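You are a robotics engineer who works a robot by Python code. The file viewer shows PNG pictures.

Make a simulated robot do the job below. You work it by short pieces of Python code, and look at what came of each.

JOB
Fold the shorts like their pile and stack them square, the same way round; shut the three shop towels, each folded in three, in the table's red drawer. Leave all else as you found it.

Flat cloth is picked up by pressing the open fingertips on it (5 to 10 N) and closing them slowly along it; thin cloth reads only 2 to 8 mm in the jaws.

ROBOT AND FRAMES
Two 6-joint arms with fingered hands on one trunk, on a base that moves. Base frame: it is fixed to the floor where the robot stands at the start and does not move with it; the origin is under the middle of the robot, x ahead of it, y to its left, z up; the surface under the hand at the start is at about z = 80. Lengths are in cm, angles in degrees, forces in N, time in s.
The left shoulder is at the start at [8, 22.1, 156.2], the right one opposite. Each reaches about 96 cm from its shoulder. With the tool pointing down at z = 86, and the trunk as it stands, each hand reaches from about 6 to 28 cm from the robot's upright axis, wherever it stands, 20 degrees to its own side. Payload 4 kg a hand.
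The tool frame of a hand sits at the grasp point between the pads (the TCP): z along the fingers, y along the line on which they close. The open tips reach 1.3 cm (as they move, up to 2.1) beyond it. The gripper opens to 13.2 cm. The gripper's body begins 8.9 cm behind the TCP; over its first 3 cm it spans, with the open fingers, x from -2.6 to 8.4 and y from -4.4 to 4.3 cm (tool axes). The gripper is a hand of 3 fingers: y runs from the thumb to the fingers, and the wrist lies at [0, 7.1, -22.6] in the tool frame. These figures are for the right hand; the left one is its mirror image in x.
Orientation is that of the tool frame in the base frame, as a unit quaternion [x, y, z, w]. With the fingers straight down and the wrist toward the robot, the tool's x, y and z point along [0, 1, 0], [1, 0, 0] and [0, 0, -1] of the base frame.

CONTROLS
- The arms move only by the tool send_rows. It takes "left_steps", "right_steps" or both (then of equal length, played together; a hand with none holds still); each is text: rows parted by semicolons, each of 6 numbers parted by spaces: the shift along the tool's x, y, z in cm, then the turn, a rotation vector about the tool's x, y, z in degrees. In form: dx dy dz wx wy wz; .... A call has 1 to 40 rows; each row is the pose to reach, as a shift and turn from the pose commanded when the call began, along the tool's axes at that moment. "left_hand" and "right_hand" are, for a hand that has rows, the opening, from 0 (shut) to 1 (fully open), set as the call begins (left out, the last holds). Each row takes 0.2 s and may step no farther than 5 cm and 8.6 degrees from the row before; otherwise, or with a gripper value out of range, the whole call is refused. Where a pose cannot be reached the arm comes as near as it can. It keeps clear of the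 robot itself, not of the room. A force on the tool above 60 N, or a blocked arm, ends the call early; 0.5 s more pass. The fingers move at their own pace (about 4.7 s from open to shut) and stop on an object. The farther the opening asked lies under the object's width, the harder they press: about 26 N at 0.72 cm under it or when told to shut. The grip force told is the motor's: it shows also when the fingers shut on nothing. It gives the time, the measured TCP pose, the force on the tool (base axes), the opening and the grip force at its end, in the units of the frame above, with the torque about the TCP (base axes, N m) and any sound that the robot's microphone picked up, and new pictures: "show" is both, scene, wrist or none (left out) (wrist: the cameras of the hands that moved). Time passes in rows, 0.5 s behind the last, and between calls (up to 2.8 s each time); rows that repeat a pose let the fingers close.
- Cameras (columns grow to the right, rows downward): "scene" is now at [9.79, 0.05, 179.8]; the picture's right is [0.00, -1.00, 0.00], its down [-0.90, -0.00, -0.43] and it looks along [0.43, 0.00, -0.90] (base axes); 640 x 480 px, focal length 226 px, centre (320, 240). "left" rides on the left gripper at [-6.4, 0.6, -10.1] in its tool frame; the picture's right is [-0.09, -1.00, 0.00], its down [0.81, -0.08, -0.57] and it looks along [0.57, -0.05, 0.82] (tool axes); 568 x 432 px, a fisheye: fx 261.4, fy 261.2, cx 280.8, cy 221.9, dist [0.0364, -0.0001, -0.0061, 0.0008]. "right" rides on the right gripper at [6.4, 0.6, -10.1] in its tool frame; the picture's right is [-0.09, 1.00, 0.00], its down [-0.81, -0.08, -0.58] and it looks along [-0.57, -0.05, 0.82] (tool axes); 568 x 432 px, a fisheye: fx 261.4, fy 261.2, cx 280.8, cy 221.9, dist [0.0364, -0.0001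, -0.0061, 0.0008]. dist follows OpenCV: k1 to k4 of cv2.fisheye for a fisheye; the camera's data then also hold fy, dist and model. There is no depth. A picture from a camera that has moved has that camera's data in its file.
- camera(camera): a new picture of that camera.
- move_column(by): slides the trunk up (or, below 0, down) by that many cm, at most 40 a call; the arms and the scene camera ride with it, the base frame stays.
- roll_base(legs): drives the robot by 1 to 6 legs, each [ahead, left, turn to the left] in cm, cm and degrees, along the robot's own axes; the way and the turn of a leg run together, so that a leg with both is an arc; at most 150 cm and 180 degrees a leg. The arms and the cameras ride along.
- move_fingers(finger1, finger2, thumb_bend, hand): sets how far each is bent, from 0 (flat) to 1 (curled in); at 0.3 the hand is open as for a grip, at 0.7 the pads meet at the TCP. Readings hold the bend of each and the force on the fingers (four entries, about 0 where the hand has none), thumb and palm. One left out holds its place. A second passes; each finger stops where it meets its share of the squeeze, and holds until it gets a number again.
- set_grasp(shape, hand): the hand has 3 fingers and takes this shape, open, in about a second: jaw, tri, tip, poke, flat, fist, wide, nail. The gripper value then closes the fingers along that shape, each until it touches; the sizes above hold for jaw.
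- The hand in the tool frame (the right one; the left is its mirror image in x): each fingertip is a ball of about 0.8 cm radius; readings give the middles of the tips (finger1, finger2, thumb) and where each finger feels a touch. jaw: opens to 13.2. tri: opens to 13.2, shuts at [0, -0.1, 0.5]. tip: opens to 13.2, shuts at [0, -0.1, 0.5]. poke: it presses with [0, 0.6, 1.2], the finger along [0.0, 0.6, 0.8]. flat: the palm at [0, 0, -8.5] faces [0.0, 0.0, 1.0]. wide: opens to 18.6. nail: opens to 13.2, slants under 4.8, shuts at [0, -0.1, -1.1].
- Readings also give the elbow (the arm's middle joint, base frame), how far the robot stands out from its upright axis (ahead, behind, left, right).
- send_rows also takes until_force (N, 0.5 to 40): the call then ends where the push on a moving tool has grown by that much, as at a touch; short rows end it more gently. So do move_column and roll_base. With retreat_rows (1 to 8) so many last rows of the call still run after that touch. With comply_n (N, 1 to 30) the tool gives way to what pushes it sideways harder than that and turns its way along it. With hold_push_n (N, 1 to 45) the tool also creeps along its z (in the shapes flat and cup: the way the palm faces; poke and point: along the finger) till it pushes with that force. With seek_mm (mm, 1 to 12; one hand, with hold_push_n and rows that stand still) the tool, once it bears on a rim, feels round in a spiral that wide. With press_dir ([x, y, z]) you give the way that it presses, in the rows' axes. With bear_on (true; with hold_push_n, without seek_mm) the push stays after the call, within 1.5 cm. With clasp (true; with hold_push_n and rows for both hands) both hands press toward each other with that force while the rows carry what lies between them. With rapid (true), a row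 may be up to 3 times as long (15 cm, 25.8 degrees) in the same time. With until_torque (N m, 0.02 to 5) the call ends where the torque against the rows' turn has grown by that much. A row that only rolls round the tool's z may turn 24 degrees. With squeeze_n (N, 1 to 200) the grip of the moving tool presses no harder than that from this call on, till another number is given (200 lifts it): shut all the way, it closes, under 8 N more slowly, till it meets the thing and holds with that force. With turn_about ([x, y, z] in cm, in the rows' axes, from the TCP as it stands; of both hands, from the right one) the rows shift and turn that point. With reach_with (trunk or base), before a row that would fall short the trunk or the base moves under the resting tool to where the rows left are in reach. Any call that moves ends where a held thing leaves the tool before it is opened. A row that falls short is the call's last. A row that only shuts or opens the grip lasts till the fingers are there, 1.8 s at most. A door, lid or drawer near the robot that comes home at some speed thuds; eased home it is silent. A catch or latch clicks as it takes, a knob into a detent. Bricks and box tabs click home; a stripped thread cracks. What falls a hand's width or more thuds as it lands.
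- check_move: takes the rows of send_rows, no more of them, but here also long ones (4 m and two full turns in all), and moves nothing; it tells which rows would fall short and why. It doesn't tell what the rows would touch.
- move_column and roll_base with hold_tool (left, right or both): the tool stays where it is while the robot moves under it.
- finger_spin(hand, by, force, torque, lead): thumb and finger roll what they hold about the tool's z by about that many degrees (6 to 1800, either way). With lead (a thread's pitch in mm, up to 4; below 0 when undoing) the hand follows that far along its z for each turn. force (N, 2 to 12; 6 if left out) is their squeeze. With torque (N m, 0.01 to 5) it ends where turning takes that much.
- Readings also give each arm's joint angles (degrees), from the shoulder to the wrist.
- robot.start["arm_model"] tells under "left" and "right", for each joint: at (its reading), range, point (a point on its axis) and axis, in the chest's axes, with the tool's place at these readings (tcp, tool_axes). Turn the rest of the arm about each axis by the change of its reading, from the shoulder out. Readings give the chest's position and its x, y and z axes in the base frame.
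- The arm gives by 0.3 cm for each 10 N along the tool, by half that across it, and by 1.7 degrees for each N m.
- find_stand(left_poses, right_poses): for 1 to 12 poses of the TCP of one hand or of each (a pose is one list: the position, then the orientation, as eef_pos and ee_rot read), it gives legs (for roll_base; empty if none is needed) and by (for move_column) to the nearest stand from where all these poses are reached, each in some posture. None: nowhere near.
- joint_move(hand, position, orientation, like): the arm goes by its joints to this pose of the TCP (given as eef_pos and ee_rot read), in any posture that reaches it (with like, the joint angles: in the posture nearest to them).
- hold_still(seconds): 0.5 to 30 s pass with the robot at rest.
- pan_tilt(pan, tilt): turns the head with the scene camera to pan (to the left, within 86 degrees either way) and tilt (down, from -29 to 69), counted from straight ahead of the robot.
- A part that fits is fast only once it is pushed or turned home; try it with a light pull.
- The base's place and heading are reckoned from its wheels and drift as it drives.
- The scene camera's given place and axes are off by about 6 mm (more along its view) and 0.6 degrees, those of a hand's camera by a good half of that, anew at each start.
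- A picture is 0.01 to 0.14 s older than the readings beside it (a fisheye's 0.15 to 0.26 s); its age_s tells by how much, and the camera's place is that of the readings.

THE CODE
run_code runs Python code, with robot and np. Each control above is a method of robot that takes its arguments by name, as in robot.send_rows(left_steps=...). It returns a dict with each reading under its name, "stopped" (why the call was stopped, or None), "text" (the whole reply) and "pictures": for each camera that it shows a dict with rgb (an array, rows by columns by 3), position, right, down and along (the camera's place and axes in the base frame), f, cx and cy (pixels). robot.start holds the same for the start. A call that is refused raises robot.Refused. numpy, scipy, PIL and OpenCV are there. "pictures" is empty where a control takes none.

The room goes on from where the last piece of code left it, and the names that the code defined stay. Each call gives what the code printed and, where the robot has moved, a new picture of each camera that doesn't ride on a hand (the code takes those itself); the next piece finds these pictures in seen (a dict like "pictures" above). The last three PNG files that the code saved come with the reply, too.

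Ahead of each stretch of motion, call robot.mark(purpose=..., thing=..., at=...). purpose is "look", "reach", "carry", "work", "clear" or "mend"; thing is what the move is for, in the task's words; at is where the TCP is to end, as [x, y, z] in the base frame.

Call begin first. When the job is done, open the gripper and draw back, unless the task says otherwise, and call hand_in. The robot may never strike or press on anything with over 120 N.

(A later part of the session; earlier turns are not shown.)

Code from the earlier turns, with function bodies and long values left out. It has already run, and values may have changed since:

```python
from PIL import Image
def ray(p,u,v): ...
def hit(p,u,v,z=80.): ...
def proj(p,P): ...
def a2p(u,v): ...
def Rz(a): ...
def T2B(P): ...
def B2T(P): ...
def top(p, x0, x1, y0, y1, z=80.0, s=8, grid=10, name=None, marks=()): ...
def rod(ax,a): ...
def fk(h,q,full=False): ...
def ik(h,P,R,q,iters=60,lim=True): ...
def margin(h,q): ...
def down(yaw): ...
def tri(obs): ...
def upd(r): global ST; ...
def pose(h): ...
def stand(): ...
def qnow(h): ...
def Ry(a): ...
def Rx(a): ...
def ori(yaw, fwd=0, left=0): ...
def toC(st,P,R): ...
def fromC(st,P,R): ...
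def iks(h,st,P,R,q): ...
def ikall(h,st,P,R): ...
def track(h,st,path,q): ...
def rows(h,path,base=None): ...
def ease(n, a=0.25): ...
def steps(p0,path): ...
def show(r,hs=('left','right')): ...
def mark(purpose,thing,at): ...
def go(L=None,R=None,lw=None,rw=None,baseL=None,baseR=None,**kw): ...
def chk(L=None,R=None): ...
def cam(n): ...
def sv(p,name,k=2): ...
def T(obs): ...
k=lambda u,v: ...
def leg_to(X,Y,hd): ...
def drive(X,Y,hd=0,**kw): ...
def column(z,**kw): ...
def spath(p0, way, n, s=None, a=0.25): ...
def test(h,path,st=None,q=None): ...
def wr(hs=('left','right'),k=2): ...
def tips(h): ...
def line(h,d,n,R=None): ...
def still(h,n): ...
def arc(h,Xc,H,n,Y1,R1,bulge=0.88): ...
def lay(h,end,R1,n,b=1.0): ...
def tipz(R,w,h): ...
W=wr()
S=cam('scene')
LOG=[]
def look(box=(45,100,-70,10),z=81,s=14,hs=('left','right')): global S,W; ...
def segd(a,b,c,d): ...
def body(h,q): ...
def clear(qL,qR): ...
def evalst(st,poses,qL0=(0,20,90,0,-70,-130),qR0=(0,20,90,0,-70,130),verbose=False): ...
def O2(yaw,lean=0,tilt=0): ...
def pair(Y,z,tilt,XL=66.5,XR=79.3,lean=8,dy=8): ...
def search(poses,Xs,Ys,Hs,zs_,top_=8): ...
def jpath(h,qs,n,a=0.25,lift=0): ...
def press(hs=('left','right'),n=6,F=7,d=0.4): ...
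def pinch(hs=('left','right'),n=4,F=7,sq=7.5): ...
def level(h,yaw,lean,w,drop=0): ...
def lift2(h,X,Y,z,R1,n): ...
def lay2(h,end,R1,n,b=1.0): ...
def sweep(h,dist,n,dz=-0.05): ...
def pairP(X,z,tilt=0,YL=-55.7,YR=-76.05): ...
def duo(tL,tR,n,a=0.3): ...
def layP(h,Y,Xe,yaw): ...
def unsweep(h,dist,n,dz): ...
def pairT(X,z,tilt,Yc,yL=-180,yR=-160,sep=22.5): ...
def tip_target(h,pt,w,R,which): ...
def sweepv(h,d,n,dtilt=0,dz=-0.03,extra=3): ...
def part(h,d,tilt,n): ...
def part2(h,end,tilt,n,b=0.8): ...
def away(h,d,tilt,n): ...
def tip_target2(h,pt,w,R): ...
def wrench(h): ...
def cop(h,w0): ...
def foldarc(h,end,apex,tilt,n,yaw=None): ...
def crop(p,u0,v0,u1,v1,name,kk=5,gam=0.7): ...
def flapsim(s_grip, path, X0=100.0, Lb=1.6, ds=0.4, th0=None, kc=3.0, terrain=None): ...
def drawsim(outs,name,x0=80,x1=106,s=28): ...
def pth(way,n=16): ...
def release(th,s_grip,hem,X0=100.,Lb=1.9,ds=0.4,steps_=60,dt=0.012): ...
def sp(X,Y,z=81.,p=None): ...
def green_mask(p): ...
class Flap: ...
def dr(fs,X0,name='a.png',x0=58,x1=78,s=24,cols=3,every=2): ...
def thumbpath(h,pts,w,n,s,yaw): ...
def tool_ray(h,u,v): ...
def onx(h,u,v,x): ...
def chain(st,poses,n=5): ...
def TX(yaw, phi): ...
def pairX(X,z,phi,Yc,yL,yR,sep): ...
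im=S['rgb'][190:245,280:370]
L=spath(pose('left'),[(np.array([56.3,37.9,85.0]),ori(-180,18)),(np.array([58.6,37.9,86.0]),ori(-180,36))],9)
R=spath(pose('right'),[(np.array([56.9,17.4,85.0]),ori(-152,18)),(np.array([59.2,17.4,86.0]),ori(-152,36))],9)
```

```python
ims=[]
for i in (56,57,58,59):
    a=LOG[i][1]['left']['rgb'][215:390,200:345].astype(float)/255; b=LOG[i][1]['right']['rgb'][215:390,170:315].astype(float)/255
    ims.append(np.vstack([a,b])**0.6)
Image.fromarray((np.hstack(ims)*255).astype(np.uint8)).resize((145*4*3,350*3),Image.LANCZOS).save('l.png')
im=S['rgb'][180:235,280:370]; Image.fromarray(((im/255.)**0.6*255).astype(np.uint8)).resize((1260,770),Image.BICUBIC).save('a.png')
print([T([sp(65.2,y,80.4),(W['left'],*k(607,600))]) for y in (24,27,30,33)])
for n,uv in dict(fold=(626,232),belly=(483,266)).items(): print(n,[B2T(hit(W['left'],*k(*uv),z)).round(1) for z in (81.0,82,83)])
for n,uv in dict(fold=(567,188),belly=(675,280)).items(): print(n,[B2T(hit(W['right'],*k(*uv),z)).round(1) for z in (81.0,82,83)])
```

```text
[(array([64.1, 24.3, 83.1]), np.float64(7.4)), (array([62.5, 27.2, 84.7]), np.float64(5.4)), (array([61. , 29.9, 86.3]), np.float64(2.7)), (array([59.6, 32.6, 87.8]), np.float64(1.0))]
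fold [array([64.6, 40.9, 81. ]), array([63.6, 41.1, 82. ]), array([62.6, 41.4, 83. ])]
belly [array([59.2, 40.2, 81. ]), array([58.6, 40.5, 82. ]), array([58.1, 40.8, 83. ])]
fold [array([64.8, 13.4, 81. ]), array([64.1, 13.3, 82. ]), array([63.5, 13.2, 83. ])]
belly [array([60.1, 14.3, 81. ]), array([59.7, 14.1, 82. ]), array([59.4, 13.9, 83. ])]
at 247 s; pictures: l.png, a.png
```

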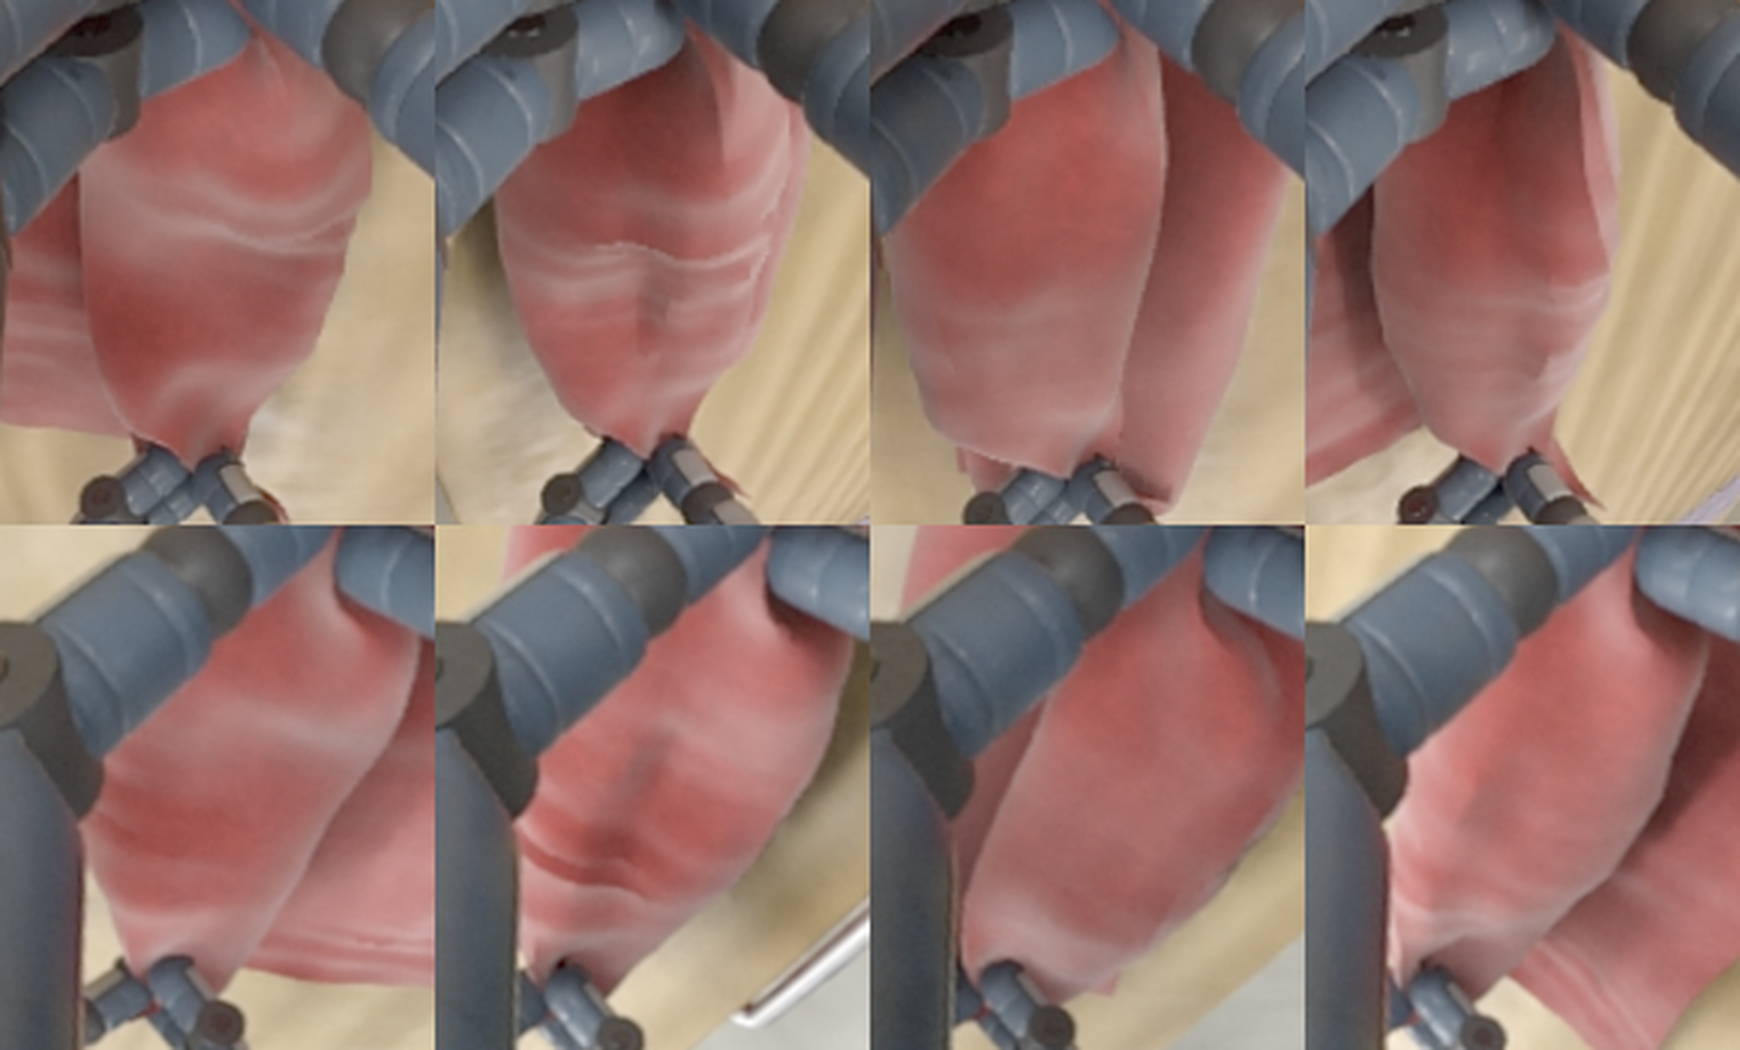

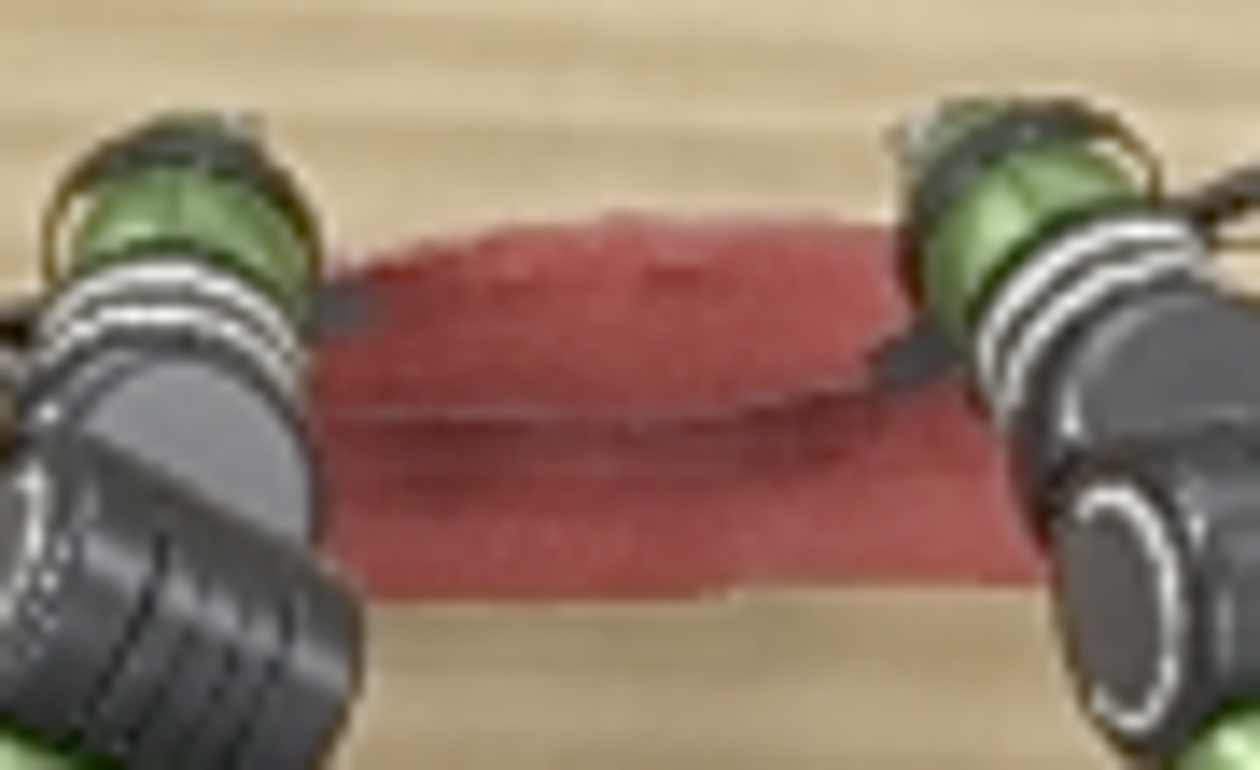

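```python
L=spath(pose('left'),[(np.array([55.0,37.8,86.3]),ori(-180,35)),(np.array([52.0,37.8,84.9]),ori(-180,34))],9)
R=spath(pose('right'),[(np.array([55.8,17.5,86.3]),ori(-152,35)),(np.array([53.0,17.5,85.0]),ori(-152,34))],9)
L+=spath(L[-1],[(np.array([53.0,37.8,83.8]),ori(-180,33)),(np.array([56.8,37.8,83.5]),ori(-180,30))],9)
R+=spath(R[-1],[(np.array([54.0,17.5,84.0]),ori(-152,33)),(np.array([57.4,17.5,83.7]),ori(-152,30))],9)
test('left',L); test('right',R)
mark('work','red shop towel',R[-1][0])
go(L,R)
look(box=(40,80,5,50), z=80.4, s=14)
```

```text
left err 0.02 margin 27 |j5|min 33 dq 2 end [ -21.   -2.  103.  -33.  -37. -145.] steps [1.  0.6]
right err 0.01 margin 17 |j5|min 30 dq 2 end [-12.  -2. 105.  11. -35. 153.] steps [1.  0.6]
t 251.0 stopped None
  left [56.78 37.8  83.48] z [ 0.5  -0.   -0.86] yaw 180 F [-0.3 -0.5 -1.9] w 0.0 g 13.9 q [ -21.   -2.  104.  -33.  -37. -145.]
  right [57.33 17.47 83.64] z [ 0.5   0.   -0.87] yaw -149 F [-0.  -0.2  1.5] w 0.0 g 13.8 q [-12.  -3. 105.  11. -36. 153.]
  stand [ -2.7  28.8  -0.  134.1]
LOG 60
at 251 s; pictures: scene, l.png, r.png, a.png
```

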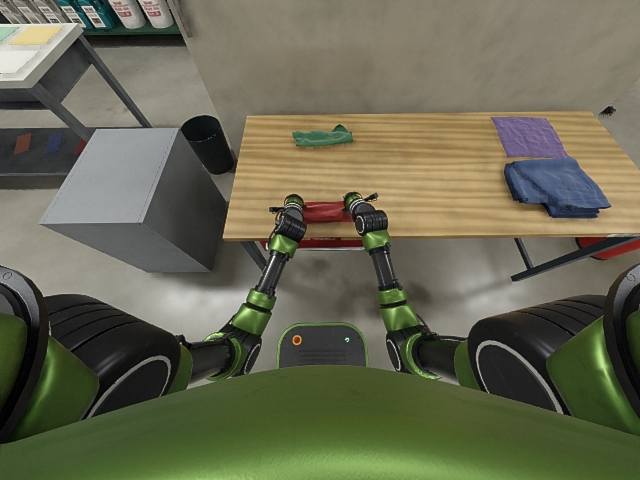

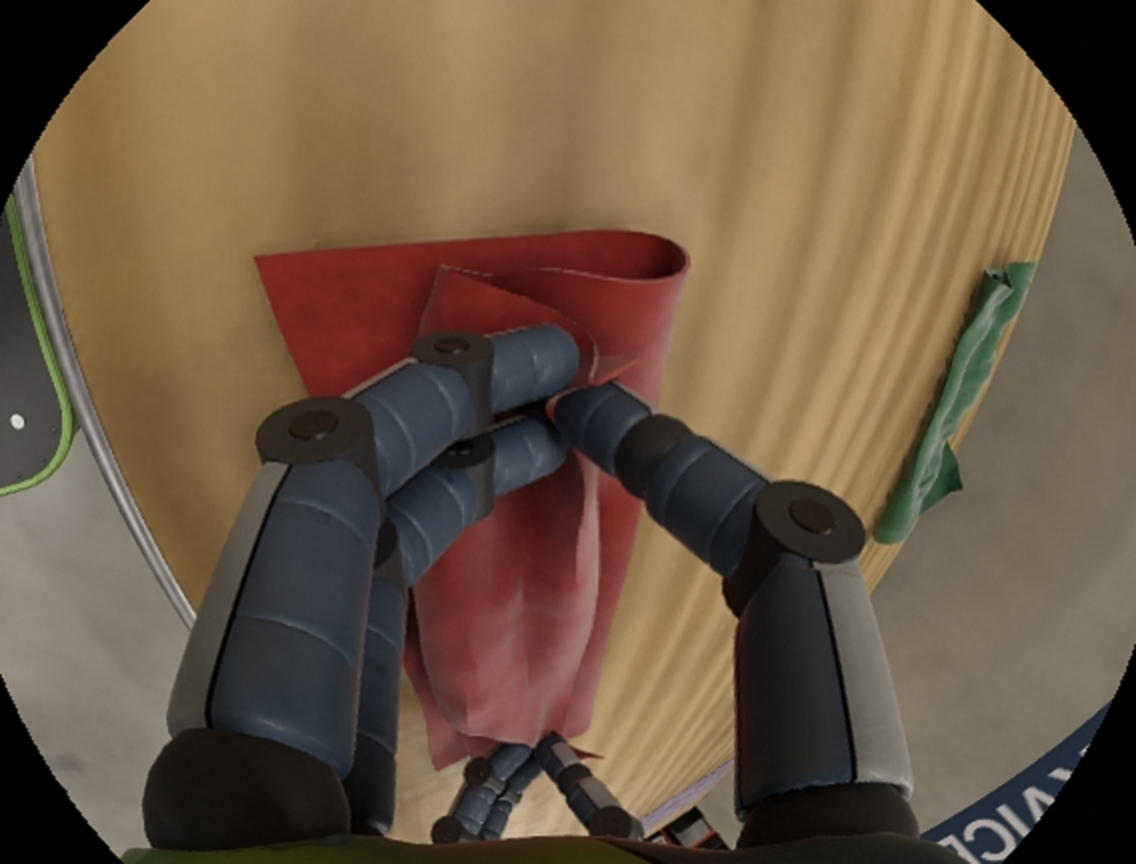

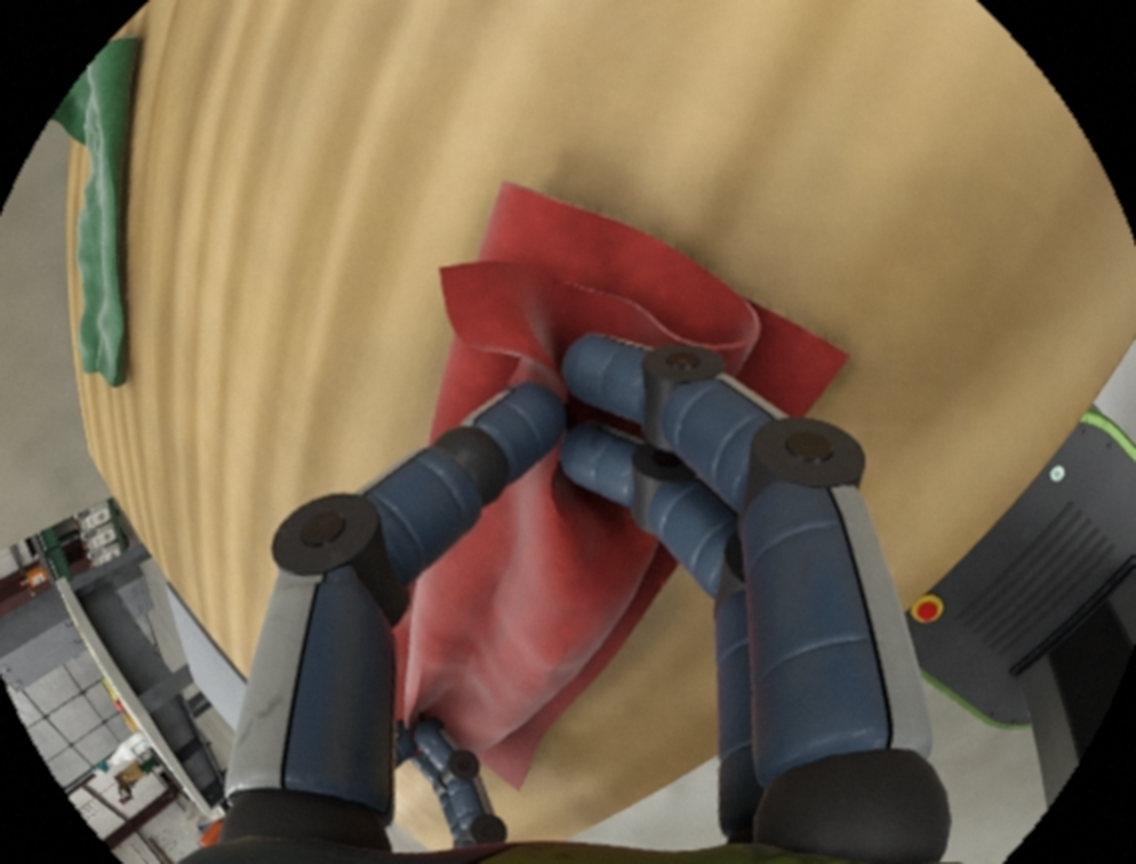

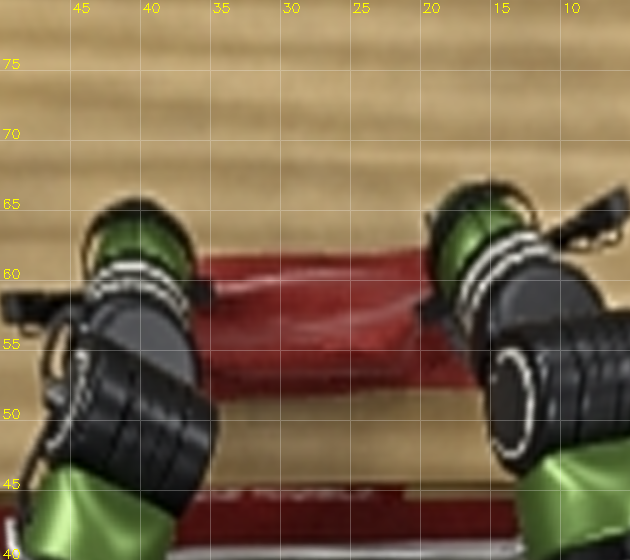

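```python
L=spath(pose('left'),[(np.array([56.4,37.9,82.6]),ori(-180,16)),(np.array([55.0,38.0,82.1]),ori(-180,-1))],8)
R=spath(pose('right'),[(np.array([57.0,17.4,82.8]),ori(-152,16)),(np.array([55.8,17.3,82.1]),ori(-152,-0.5))],8)
mark('work','red shop towel',R[-1][0])
go(L,R)
L=sweepv('left',[0.7,0,0],4,dz=0,extra=1); R=sweepv('right',[0.65,0.1,0],4,dz=0,extra=1)
L+=spath(L[-1],[(L[-1][0]+[0,0,2.0],L[-1][1]),(L[-1][0]+[-1.5,1.0,7],L[-1][1])],7); R+=spath(R[-1],[(R[-1][0]+[0,0,2.0],R[-1][1]),(R[-1][0]+[-1.5,-1.0,7],R[-1][1])],7)
mark('clear','red shop towel',R[-1][0])
go(L,R,2.3,2.3)
look(box=(40,80,5,50), z=81, s=14)
```

```text
t 253.1 stopped None
  left [54.97 37.96 82.15] z [-0.02  0.   -1.  ] yaw -180 F [ 0.4 -0.  -0.4] w 0.0 g 14.2 q [ -17.   11.   96.  -11.  -70. -163.]
  right [55.8  17.35 82.12] z [-0.01  0.   -1.  ] yaw -152 F [ 0.5  0.6 -0.1] w 0.0 g 13.7 q [ -9.  12.  96.  13. -70. 161.]
  stand [ -2.6  28.8  -0.  134.1]
t 255.9 stopped None
  left [54.28 38.98 89.07] z [-0.01  0.   -1.  ] yaw -180 F [-0.   0.6 -0.1] w 2.42 g 0.1 q [ -16.   13.  106.  -10.  -81. -166.]
  right [54.98 16.45 89.17] z [-0.01  0.   -1.  ] yaw -152 F [ 0.4 -0.  -0.5] w 2.29 g 0.0 q [ -8.  13. 106.  13. -82. 163.]
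  stand [ -2.6  28.8  -0.  134.1]
LOG 61
at 256 s; pictures: scene, l.png, r.png, a.png
```

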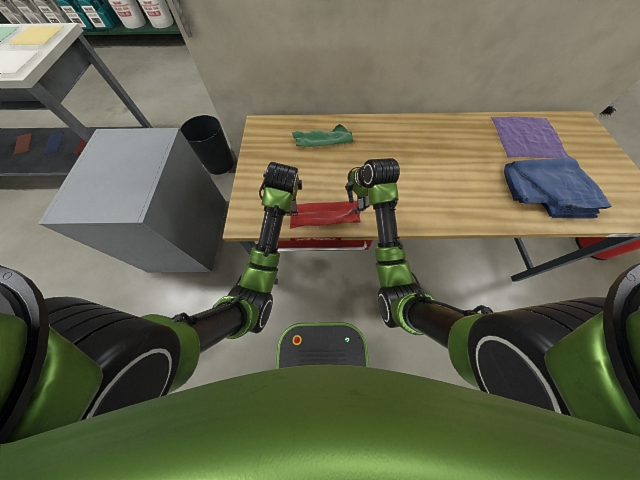

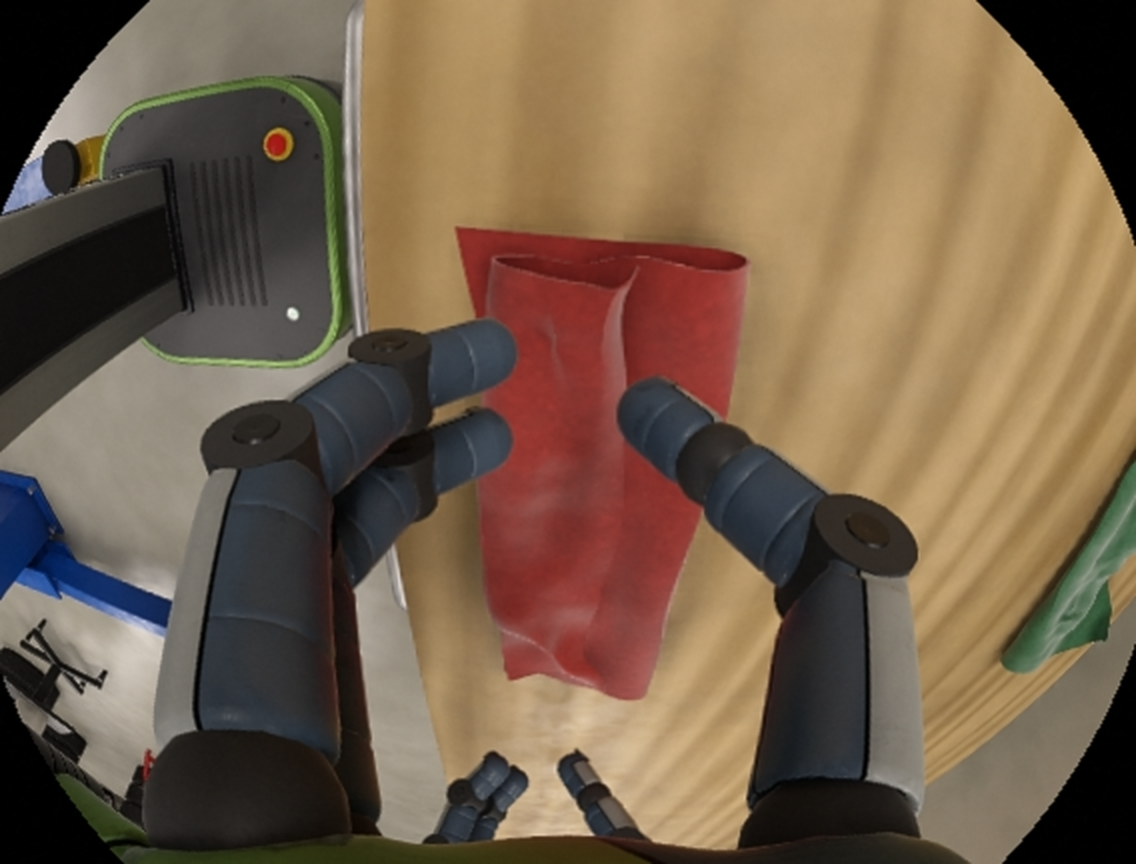

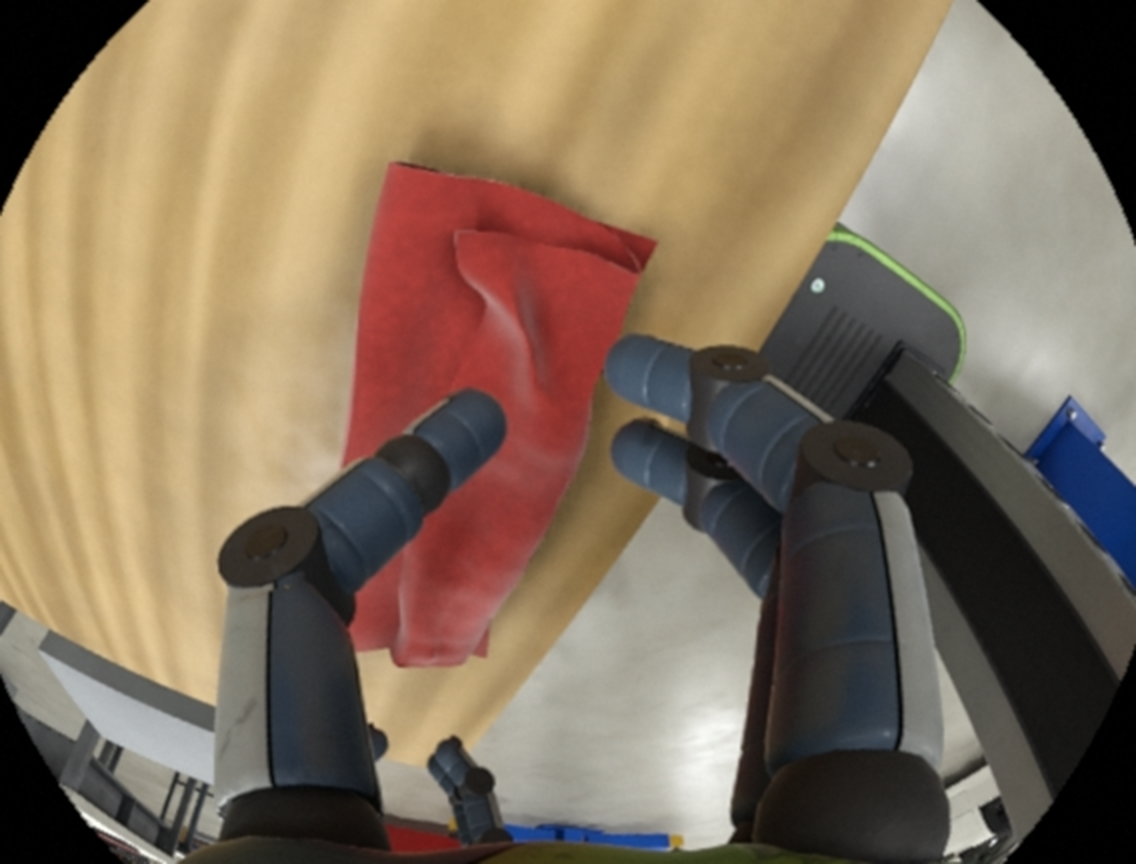

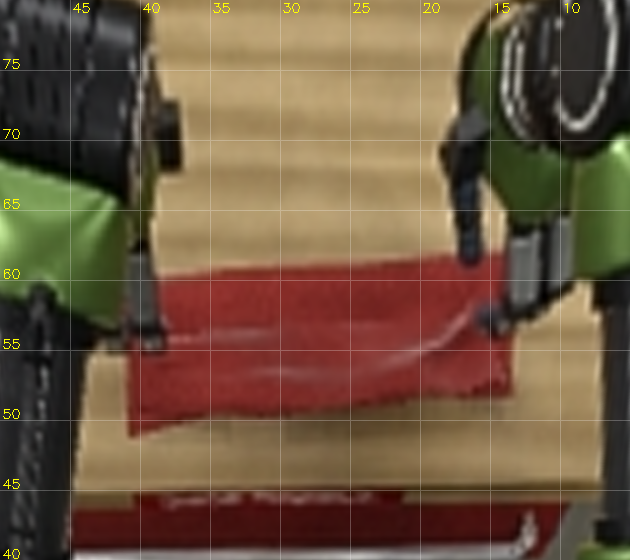

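```python
crop(W['left'],430,200,780,730,'l.png',4,gam=0.6)
crop(W['right'],320,140,690,700,'r.png',4,gam=0.6)
for n,uv in dict(near=(456,227),fold=(748,262),belly=(493,258),crest=(618,289),corner=(638,265),hem1=(625,370),hemm=(618,540),bellym=(482,540),foldm=(690,550)).items(): print(n,[B2T(hit(W['left'],*k(*uv),z)).round(1) for z in (80.35,81.0,82)])
for n,uv in dict(near=(657,241),fold=(391,162),belly=(640,270),corner=(456,230),h1=(485,305),hemm=(402,590),bellym=(555,515),foldm=(348,430)).items(): print(n,[B2T(hit(W['right'],*k(*uv),z)).round(1) for z in (80.35,81.0,82)])
print('crestL',T([(W['left'],*k(612,289)),(W['right'],*k(402,666))]))
```

```text
near [array([50. , 41.4, 80.4]), array([50.2, 41.5, 81. ]), array([50.4, 41.7, 82. ])]
fold [array([60.9, 41.3, 80.4]), array([60.6, 41.5, 81. ]), array([60.3, 41.7, 82. ])]
belly [array([51.4, 40.3, 80.4]), array([51.5, 40.5, 81. ]), array([51.6, 40.7, 82. ])]
crest [array([56.1, 39.5, 80.4]), array([56.1, 39.8, 81. ]), array([55.9, 40.1, 82. ])]
corner [array([56.8, 40.6, 80.4]), array([56.6, 40.7, 81. ]), array([56.5, 41. , 82. ])]
hem1 [array([56.9, 36.2, 80.4]), array([56.8, 36.5, 81. ]), array([56.6, 37. , 82. ])]
hemm [array([58.2, 26.7, 80.4]), array([58. , 27.3, 81. ]), array([57.8, 28.3, 82. ])]
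bellym [array([51.2, 25.9, 80.4]), array([51.3, 26.6, 81. ]), array([51.4, 27.6, 82. ])]
foldm [array([62.1, 26.2, 80.4]), array([61.8, 26.9, 81. ]), array([61.4, 27.9, 82. ])]
near [array([52.5, 13.2, 80.4]), array([52.7, 13.1, 81. ]), array([53. , 12.9, 82. ])]
fold [array([62.4, 13.9, 80.4]), array([62.3, 13.8, 81. ]), array([62. , 13.6, 82. ])]
belly [array([52.6, 14.4, 80.4]), array([52.8, 14.3, 81. ]), array([53.1, 14.1, 82. ])]
corner [array([59.4, 15.5, 80.4]), array([59.4, 15.4, 81. ]), array([59.3, 15.1, 82. ])]
h1 [array([57.5, 17.9, 80.4]), array([57.5, 17.7, 81. ]), array([57.5, 17.3, 82. ])]
hemm [array([56.9, 36.1, 80.4]), array([56.9, 35.2, 81. ]), array([56.9, 33.9, 82. ])]
bellym [array([50.9, 26.9, 80.4]), array([51.1, 26.3, 81. ]), array([51.5, 25.5, 82. ])]
foldm [array([61.6, 25.8, 80.4]), array([61.4, 25.3, 81. ]), array([61.2, 24.5, 82. ])]
crestL (array([55.6, 40.3, 83. ]), np.float64(0.1))
at 256 s; pictures: l.png, r.png
```

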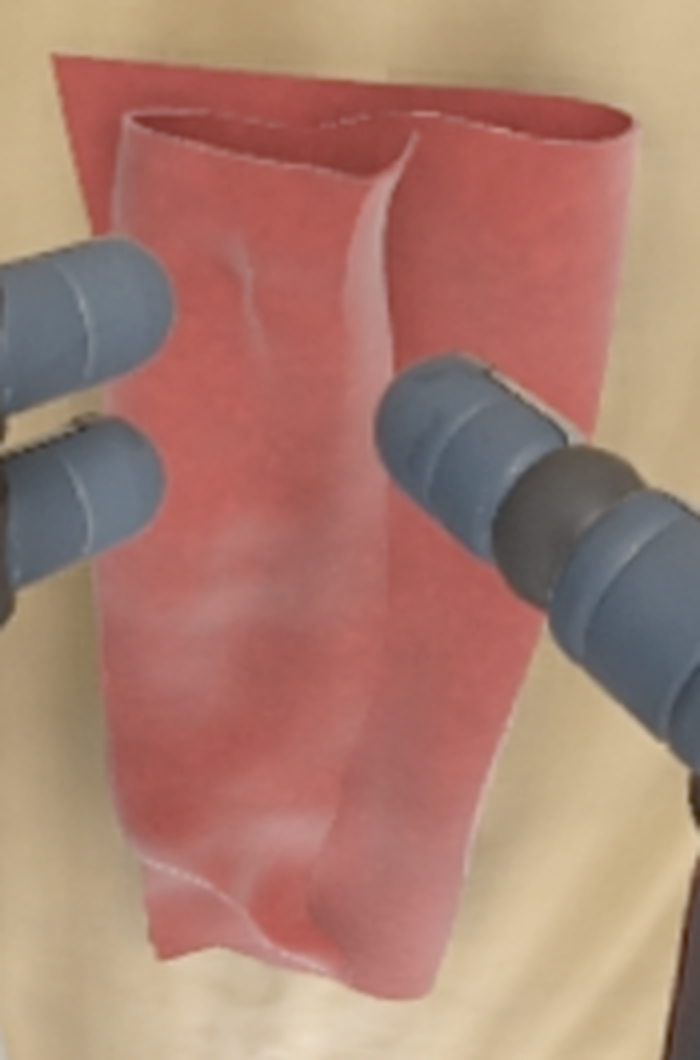

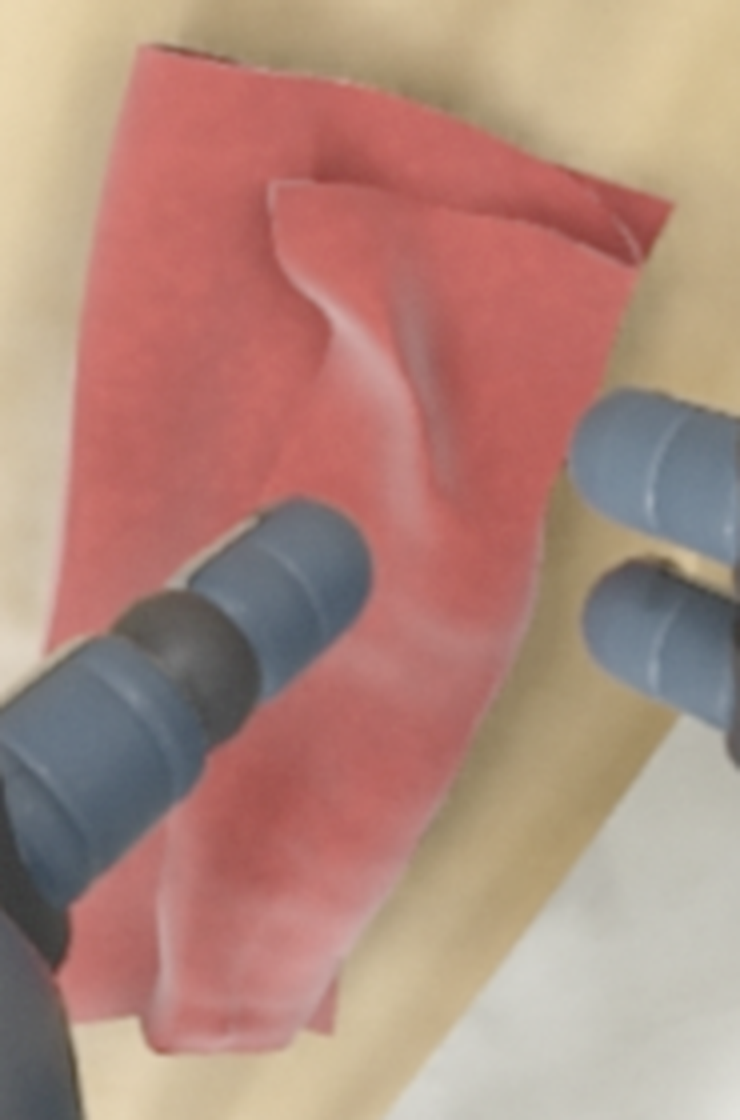

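```python
L57,R57=LOG[57][1]['left'],LOG[57][1]['right']; L53=LOG[53][1]['left']
crop(R57,500,280,1000,800,'r.png',4,gam=0.7)
print('right end',T([(R57,*k(946,335)),(L53,*k(460,660))]))
print('left end',T([(R57,*k(549,759)),(W['left'],*k(355,5))]))
# bar as a line along Y: intersect rays from several views in the X-z plane
obs=[(L57,(196,60)),(L57,(205,230)),(L53,(436,150)),(W['left'],(353,150)),(R57,(900,410)),(R57,(640,693)),(LOG[60][1]['left'],(85,430))]
A=[];b=[]
for p,uv in obs:
    o=B2T(p['position']); d=B2T(ray(p,*k(*uv))); n=np.array([d[2],-d[0]]); n/=np.linalg.norm(n); A.append(n); b.append(n@o[[0,2]])
x=np.linalg.lstsq(np.array(A),np.array(b),rcond=None)[0]; print('bar X,z',x.round(2),(np.array(A)@x-b).round(2))
for uv in ((178,60),(207,60),(214,60),(262,60)): 
    o=B2T(L57['position']); d=B2T(ray(L57,*k(*uv))); print(uv,(o+d*(x[1]-o[2])/d[2]).round(2),(o+d*(80.2-o[2])/d[2]).round(2))
im=S['rgb'][215:275,245:395]; Image.fromarray(((im/255.)**0.6*255).astype(np.uint8)).resize((1500,600),Image.BICUBIC).save('a.png')
```

```text
right end (array([44.2, 11.5, 74.1]), np.float64(0.9))
left end (array([44. , 50.7, 74.5]), np.float64(3.0))
bar X,z [44.13 75.54] [-0.04 -0.18  0.3   0.09  0.23 -0.05 -0.37]
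(178, 60) [43.51 46.51 75.54] [44.17 45.91 80.2 ]
(207, 60) [44.44 46.37 75.54] [44.87 45.79 80.2 ]
(214, 60) [44.67 46.34 75.54] [45.04 45.77 80.2 ]
(262, 60) [46.2  46.15 75.54] [46.19 45.63 80.2 ]
at 256 s; pictures: r.png, a.png
```

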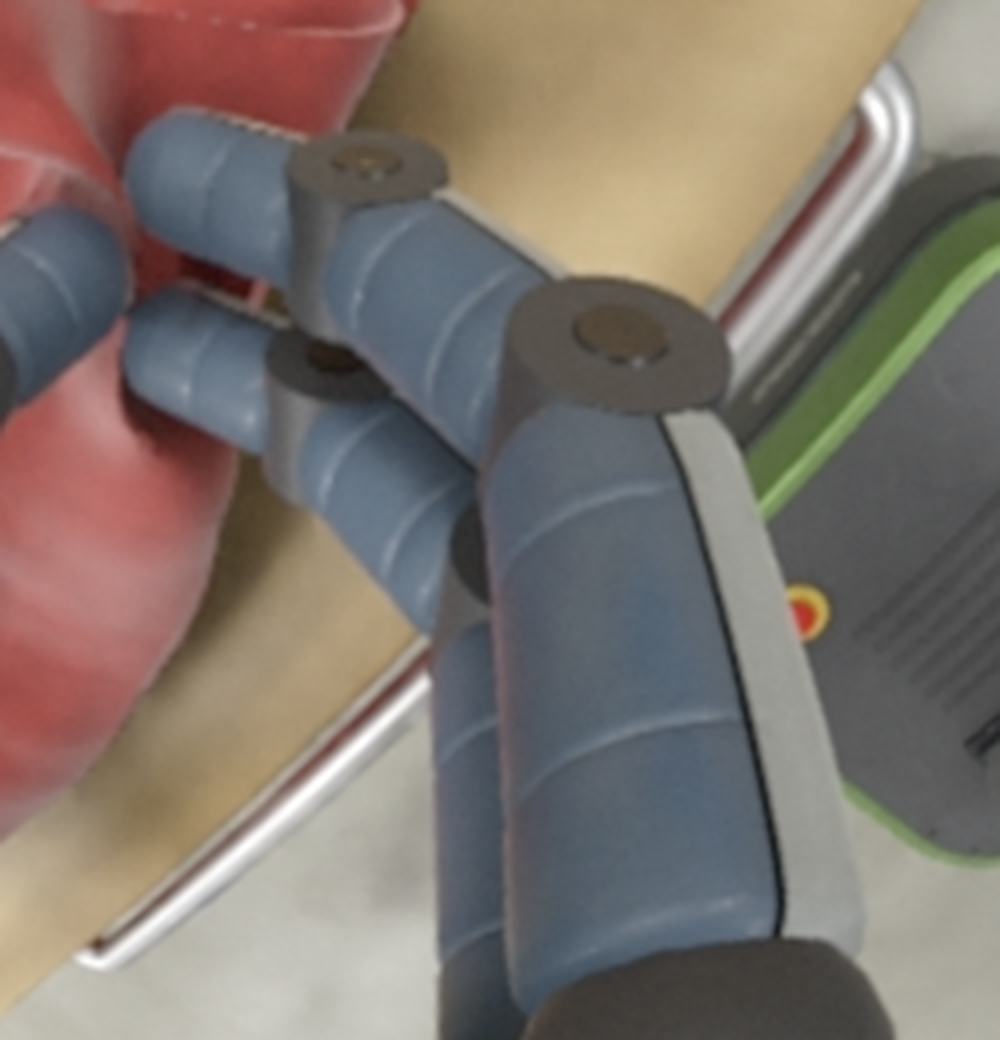

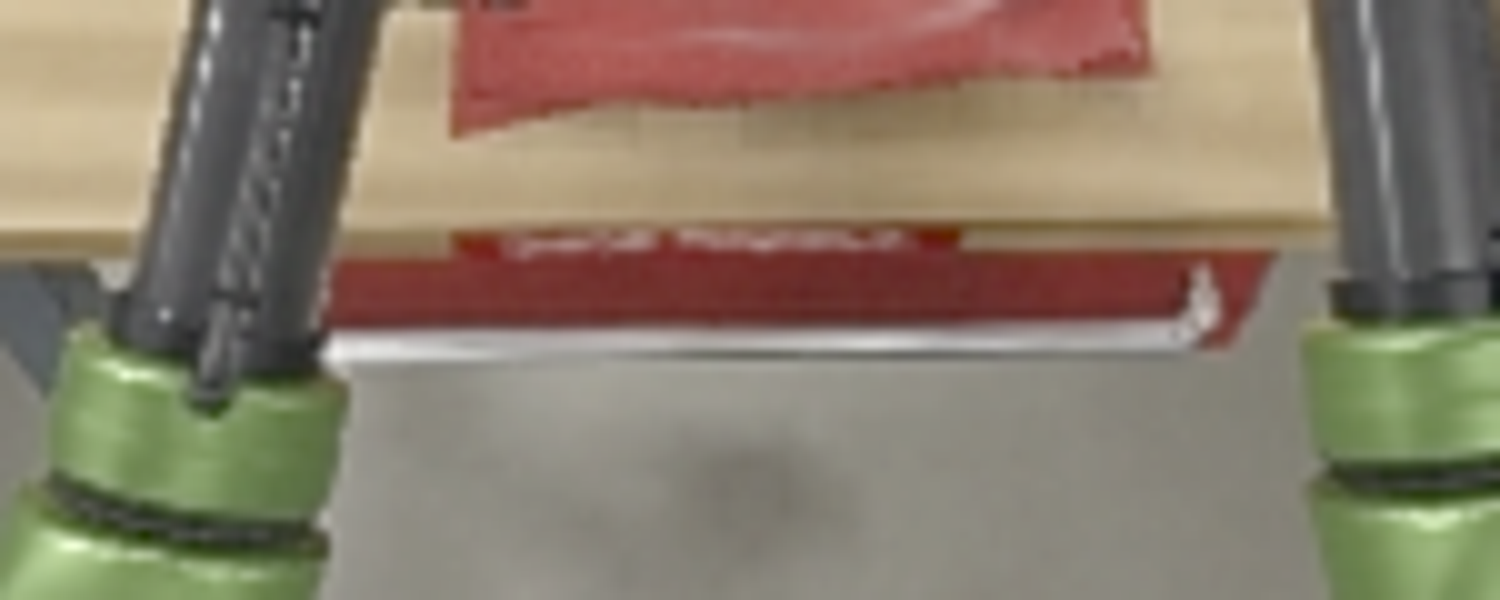

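```python
def hpath(h,bx,Yh,tilt,yaw,Rf=None):
    P,R0=pose(h); P=P+[bx-stand()[0],0,0]; Rg=TX(yaw,tilt) if Rf is None else Rf; ax=Rg[:,2]
    G=np.array([44.15,Yh,74.0])+ax*1.3
    p=spath((P,R0),[(G-ax*7+[-1,0,2],Rg),(G-ax*4.5,Rg)],22)+spath((G-ax*4.5,Rg),[(G,Rg)],5)+spath((G,Rg),[(G+[-30,0,0],Rg)],16)
    return p
for h,Yh,yaws in (('left',33,(-180,)),('left',37,(-180,)),('right',26,(-180,-170))):
  for bx in (-12,-18,-24):
    for tilt in (50,60,72):
      for yaw in yaws:
        st=np.array([bx,28.8,0,134.]); p=hpath(h,bx,Yh,tilt,yaw); qs,es=track(h,st,p,qnow(h))
        print(h,Yh,bx,tilt,yaw,'err %.2f m %.0f j5 %.0f dq %.0f'%(es.max(),min(margin(h,x) for x in qs),np.abs(qs[:,4]).min(),np.abs(np.diff(qs,axis=0)).max()),qs[26].round(0),qs[-1].round(0))
```

```text
left 33 -12 50 -180 err 0.02 m 6 j5 37 dq 11 [ -33.   -4.   76. -115.  -37.  -59.] [-98. -25.  93. -87. -97. -68.]
left 33 -12 60 -180 err 0.02 m 6 j5 39 dq 12 [ -34.   -2.   67. -132.  -48.  -43.] [-101.  -22.   84.  -94. -105.  -64.]
left 33 -12 72 -180 err 0.02 m 2 j5 39 dq 14 [ -35.    3.   51. -145.  -66.  -30.] [-103.  -17.   71. -101. -113.  -59.]
left 33 -18 50 -180 err 0.02 m 6 j5 33 dq 13 [ -28.    5.   66. -121.  -33.  -54.] [-79. -25.  93. -94. -80. -68.]
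left 33 -18 60 -180 err 0.02 m 6 j5 33 dq 15 [ -29.    7.   57. -139.  -46.  -37.] [ -82.  -22.   84. -102.  -88.  -61.]
left 33 -18 72 -180 err 0.02 m 6 j5 33 dq 17 [ -29.   14.   37. -151.  -67.  -24.] [ -84.  -17.   71. -111.  -98.  -54.]
left 33 -24 50 -180 err 0.02 m 6 j5 28 dq 15 [ -24.   15.   53. -130.  -33.  -45.] [ -62.  -22.   91. -101.  -64.  -67.]
left 33 -24 60 -180 err 0.01 m 6 j5 29 dq 16 [ -25.   18.   41. -146.  -48.  -29.] [ -65.  -20.   83. -111.  -73.  -58.]
left 33 -24 72 -180 err 1.40 m 6 j5 30 dq 18 [ -25.   27.   17. -156.  -71.  -18.] [ -66.  -15.   69. -122.  -85.  -48.]
left 37 -12 50 -180 err 0.01 m 6 j5 32 dq 13 [ -27.   -7.   79. -121.  -32.  -54.] [-100.  -30.   96.  -86.  -99.  -65.]
left 37 -12 60 -180 err 0.02 m 2 j5 33 dq 15 [ -28.   -5.   70. -139.  -44.  -37.] [-105.  -27.   87.  -92. -107.  -62.]
left 37 -12 72 -180 err 0.41 m 0 j5 33 dq 17 [ -28.   -0.   55. -151.  -63.  -26.] [-106.  -22.   74.  -99. -115.  -57.]
left 37 -18 50 -180 err 0.02 m 6 j5 27 dq 16 [ -22.    2.   69. -127.  -29.  -49.] [-76. -30.  96. -96. -77. -65.]
left 37 -18 60 -180 err 0.02 m 6 j5 27 dq 18 [ -23.    4.   60. -145.  -42.  -32.] [ -80.  -27.   87. -103.  -87.  -59.]
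left 37 -18 72 -180 err 0.02 m 6 j5 27 dq 20 [ -23.   10.   43. -156.  -64.  -21.] [ -82.  -22.   74. -112.  -97.  -52.]
left 37 -24 50 -180 err 0.02 m 6 j5 23 dq 19 [ -19.   12.   57. -136.  -28.  -41.] [ -56.  -27.   94. -105.  -58.  -63.]
left 37 -24 60 -180 err 0.02 m 6 j5 24 dq 20 [ -20.   14.   46. -151.  -44.  -25.] [ -59.  -24.   85. -115.  -69.  -54.]
left 37 -24 72 -180 err 0.42 m 4 j5 25 dq 22 [ -20.   25.   19. -160.  -70.  -15.] [ -60.  -20.   73. -126.  -82.  -44.]
right 26 -12 50 -180 err 45.77 m 0 j5 41 dq 12 [ -53.   16.   56. -103.  -55.  172.] [-94.  -5.  85. -89. -94. 172.]
right 26 -12 50 -170 err 45.15 m 0 j5 27 dq 17 [ -52.    7.   69. -104.  -44.  172.] [-99. -11.  90. -90. -89. 172.]
right 26 -12 60 -180 err 59.45 m 0 j5 37 dq 51 [ -60.   29.   21. -125.  -74.  172.] [-97.   1.  70. -97. -99. 172.]
right 26 -12 60 -170 err 61.63 m 0 j5 23 dq 48 [ -61.   29.   14. -130.  -71.  172.] [-102.   -5.   76.  -99.  -95.  172.]
right 26 -12 72 -180 err 61.40 m 0 j5 32 dq 44 [ -60.   30.   17. -131.  -89.  172.] [ -96.   25.   19. -103. -109.  172.]
right 26 -12 72 -170 err 63.26 m 0 j5 18 dq 47 [ -61.   27.   17. -137.  -83.  172.] [-101.   25.   14. -106. -107.  172.]
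right 26 -18 50 -180 err 56.05 m 0 j5 36 dq 56 [ -53.   36.   15. -121.  -62.  172.] [-84.  -5.  85. -91. -84. 172.]
right 26 -18 50 -170 err 59.88 m 0 j5 22 dq 33 [ -53.   28.   25. -128.  -50.  172.] [-87. -11.  91. -92. -77. 172.]
right 26 -18 60 -180 err 61.25 m 0 j5 31 dq 50 [ -55.   33.   17. -130.  -72.  172.] [ -87.    2.   69. -100.  -90.  172.]
right 26 -18 60 -170 err 63.63 m 0 j5 17 dq 48 [ -55.   31.   12. -140.  -69.  172.] [ -91.   -4.   75. -102.  -85.  172.]
right 26 -18 72 -180 err 60.80 m 0 j5 27 dq 38 [ -54.   39.    2. -137.  -89.  172.] [ -87.   22.   24. -111. -102.  172.]
right 26 -18 72 -170 err 63.47 m 0 j5 11 dq 45 [ -55.   36.    2. -144.  -87.  172.] [ -92.   27.   10. -112. -103.  172.]
right 26 -24 50 -180 err 59.02 m 0 j5 33 dq 50 [ -50.   36.   17. -126.  -59.  172.] [-74.  -3.  83. -93. -74. 172.]
right 26 -24 50 -170 err 61.19 m 0 j5 18 dq 59 [ -50.   39.    5. -138.  -57.  172.] [-76.  -9.  89. -94. -66. 172.]
right 26 -24 60 -180 err 62.34 m 0 j5 29 dq 32 [ -50.   35.   17. -132.  -69.  172.] [ -79.   30.   12. -107.  -89.  172.]
right 26 -24 60 -170 err 65.26 m 0 j5 14 dq 51 [ -51.   39.    4. -137.  -68.  172.] [ -81.   -2.   71. -106.  -76.  172.]
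right 26 -24 72 -180 err 63.97 m 0 j5 24 dq 58 [ -50.   33.   17. -141.  -80.  172.] [ -79.   31.    7. -115. -101.  172.]
right 26 -24 72 -170 err 66.16 m 0 j5 9 dq 68 [ -50.   30.   17. -149.  -78.  172.] [ -83.   22.   19. -120.  -95.  172.]
at 256 s; pictures: none, as the robot has not moved
```

```python
import inspect
print(stand(), pose('left'), pose('right'))
print(qnow('left'),qnow('right'))
```

```text
[-2.58906433e+00  2.87899348e+01 -1.59730166e-02  1.34070000e+02] (array([54.27701495, 38.98183484, 89.07      ]), array([[ 0.00165678, -0.99988728, -0.01492251],
       [-0.99999386, -0.00170268,  0.00306404],
       [-0.00308911,  0.01491734, -0.99988396]])) (array([54.97921441, 16.44571015, 89.17      ]), array([[ 0.46949594, -0.88287735, -0.01005693],
       [-0.88291276, -0.46953402,  0.00168986],
       [-0.00621401,  0.00808601, -0.999948  ]]))
[ -15.8   13.1  106.3  -10.2  -81.3 -166.1] [ -8.3  13.4 105.9  12.7 -81.6 162.9]
at 256 s; pictures: none, as the robot has not moved
```

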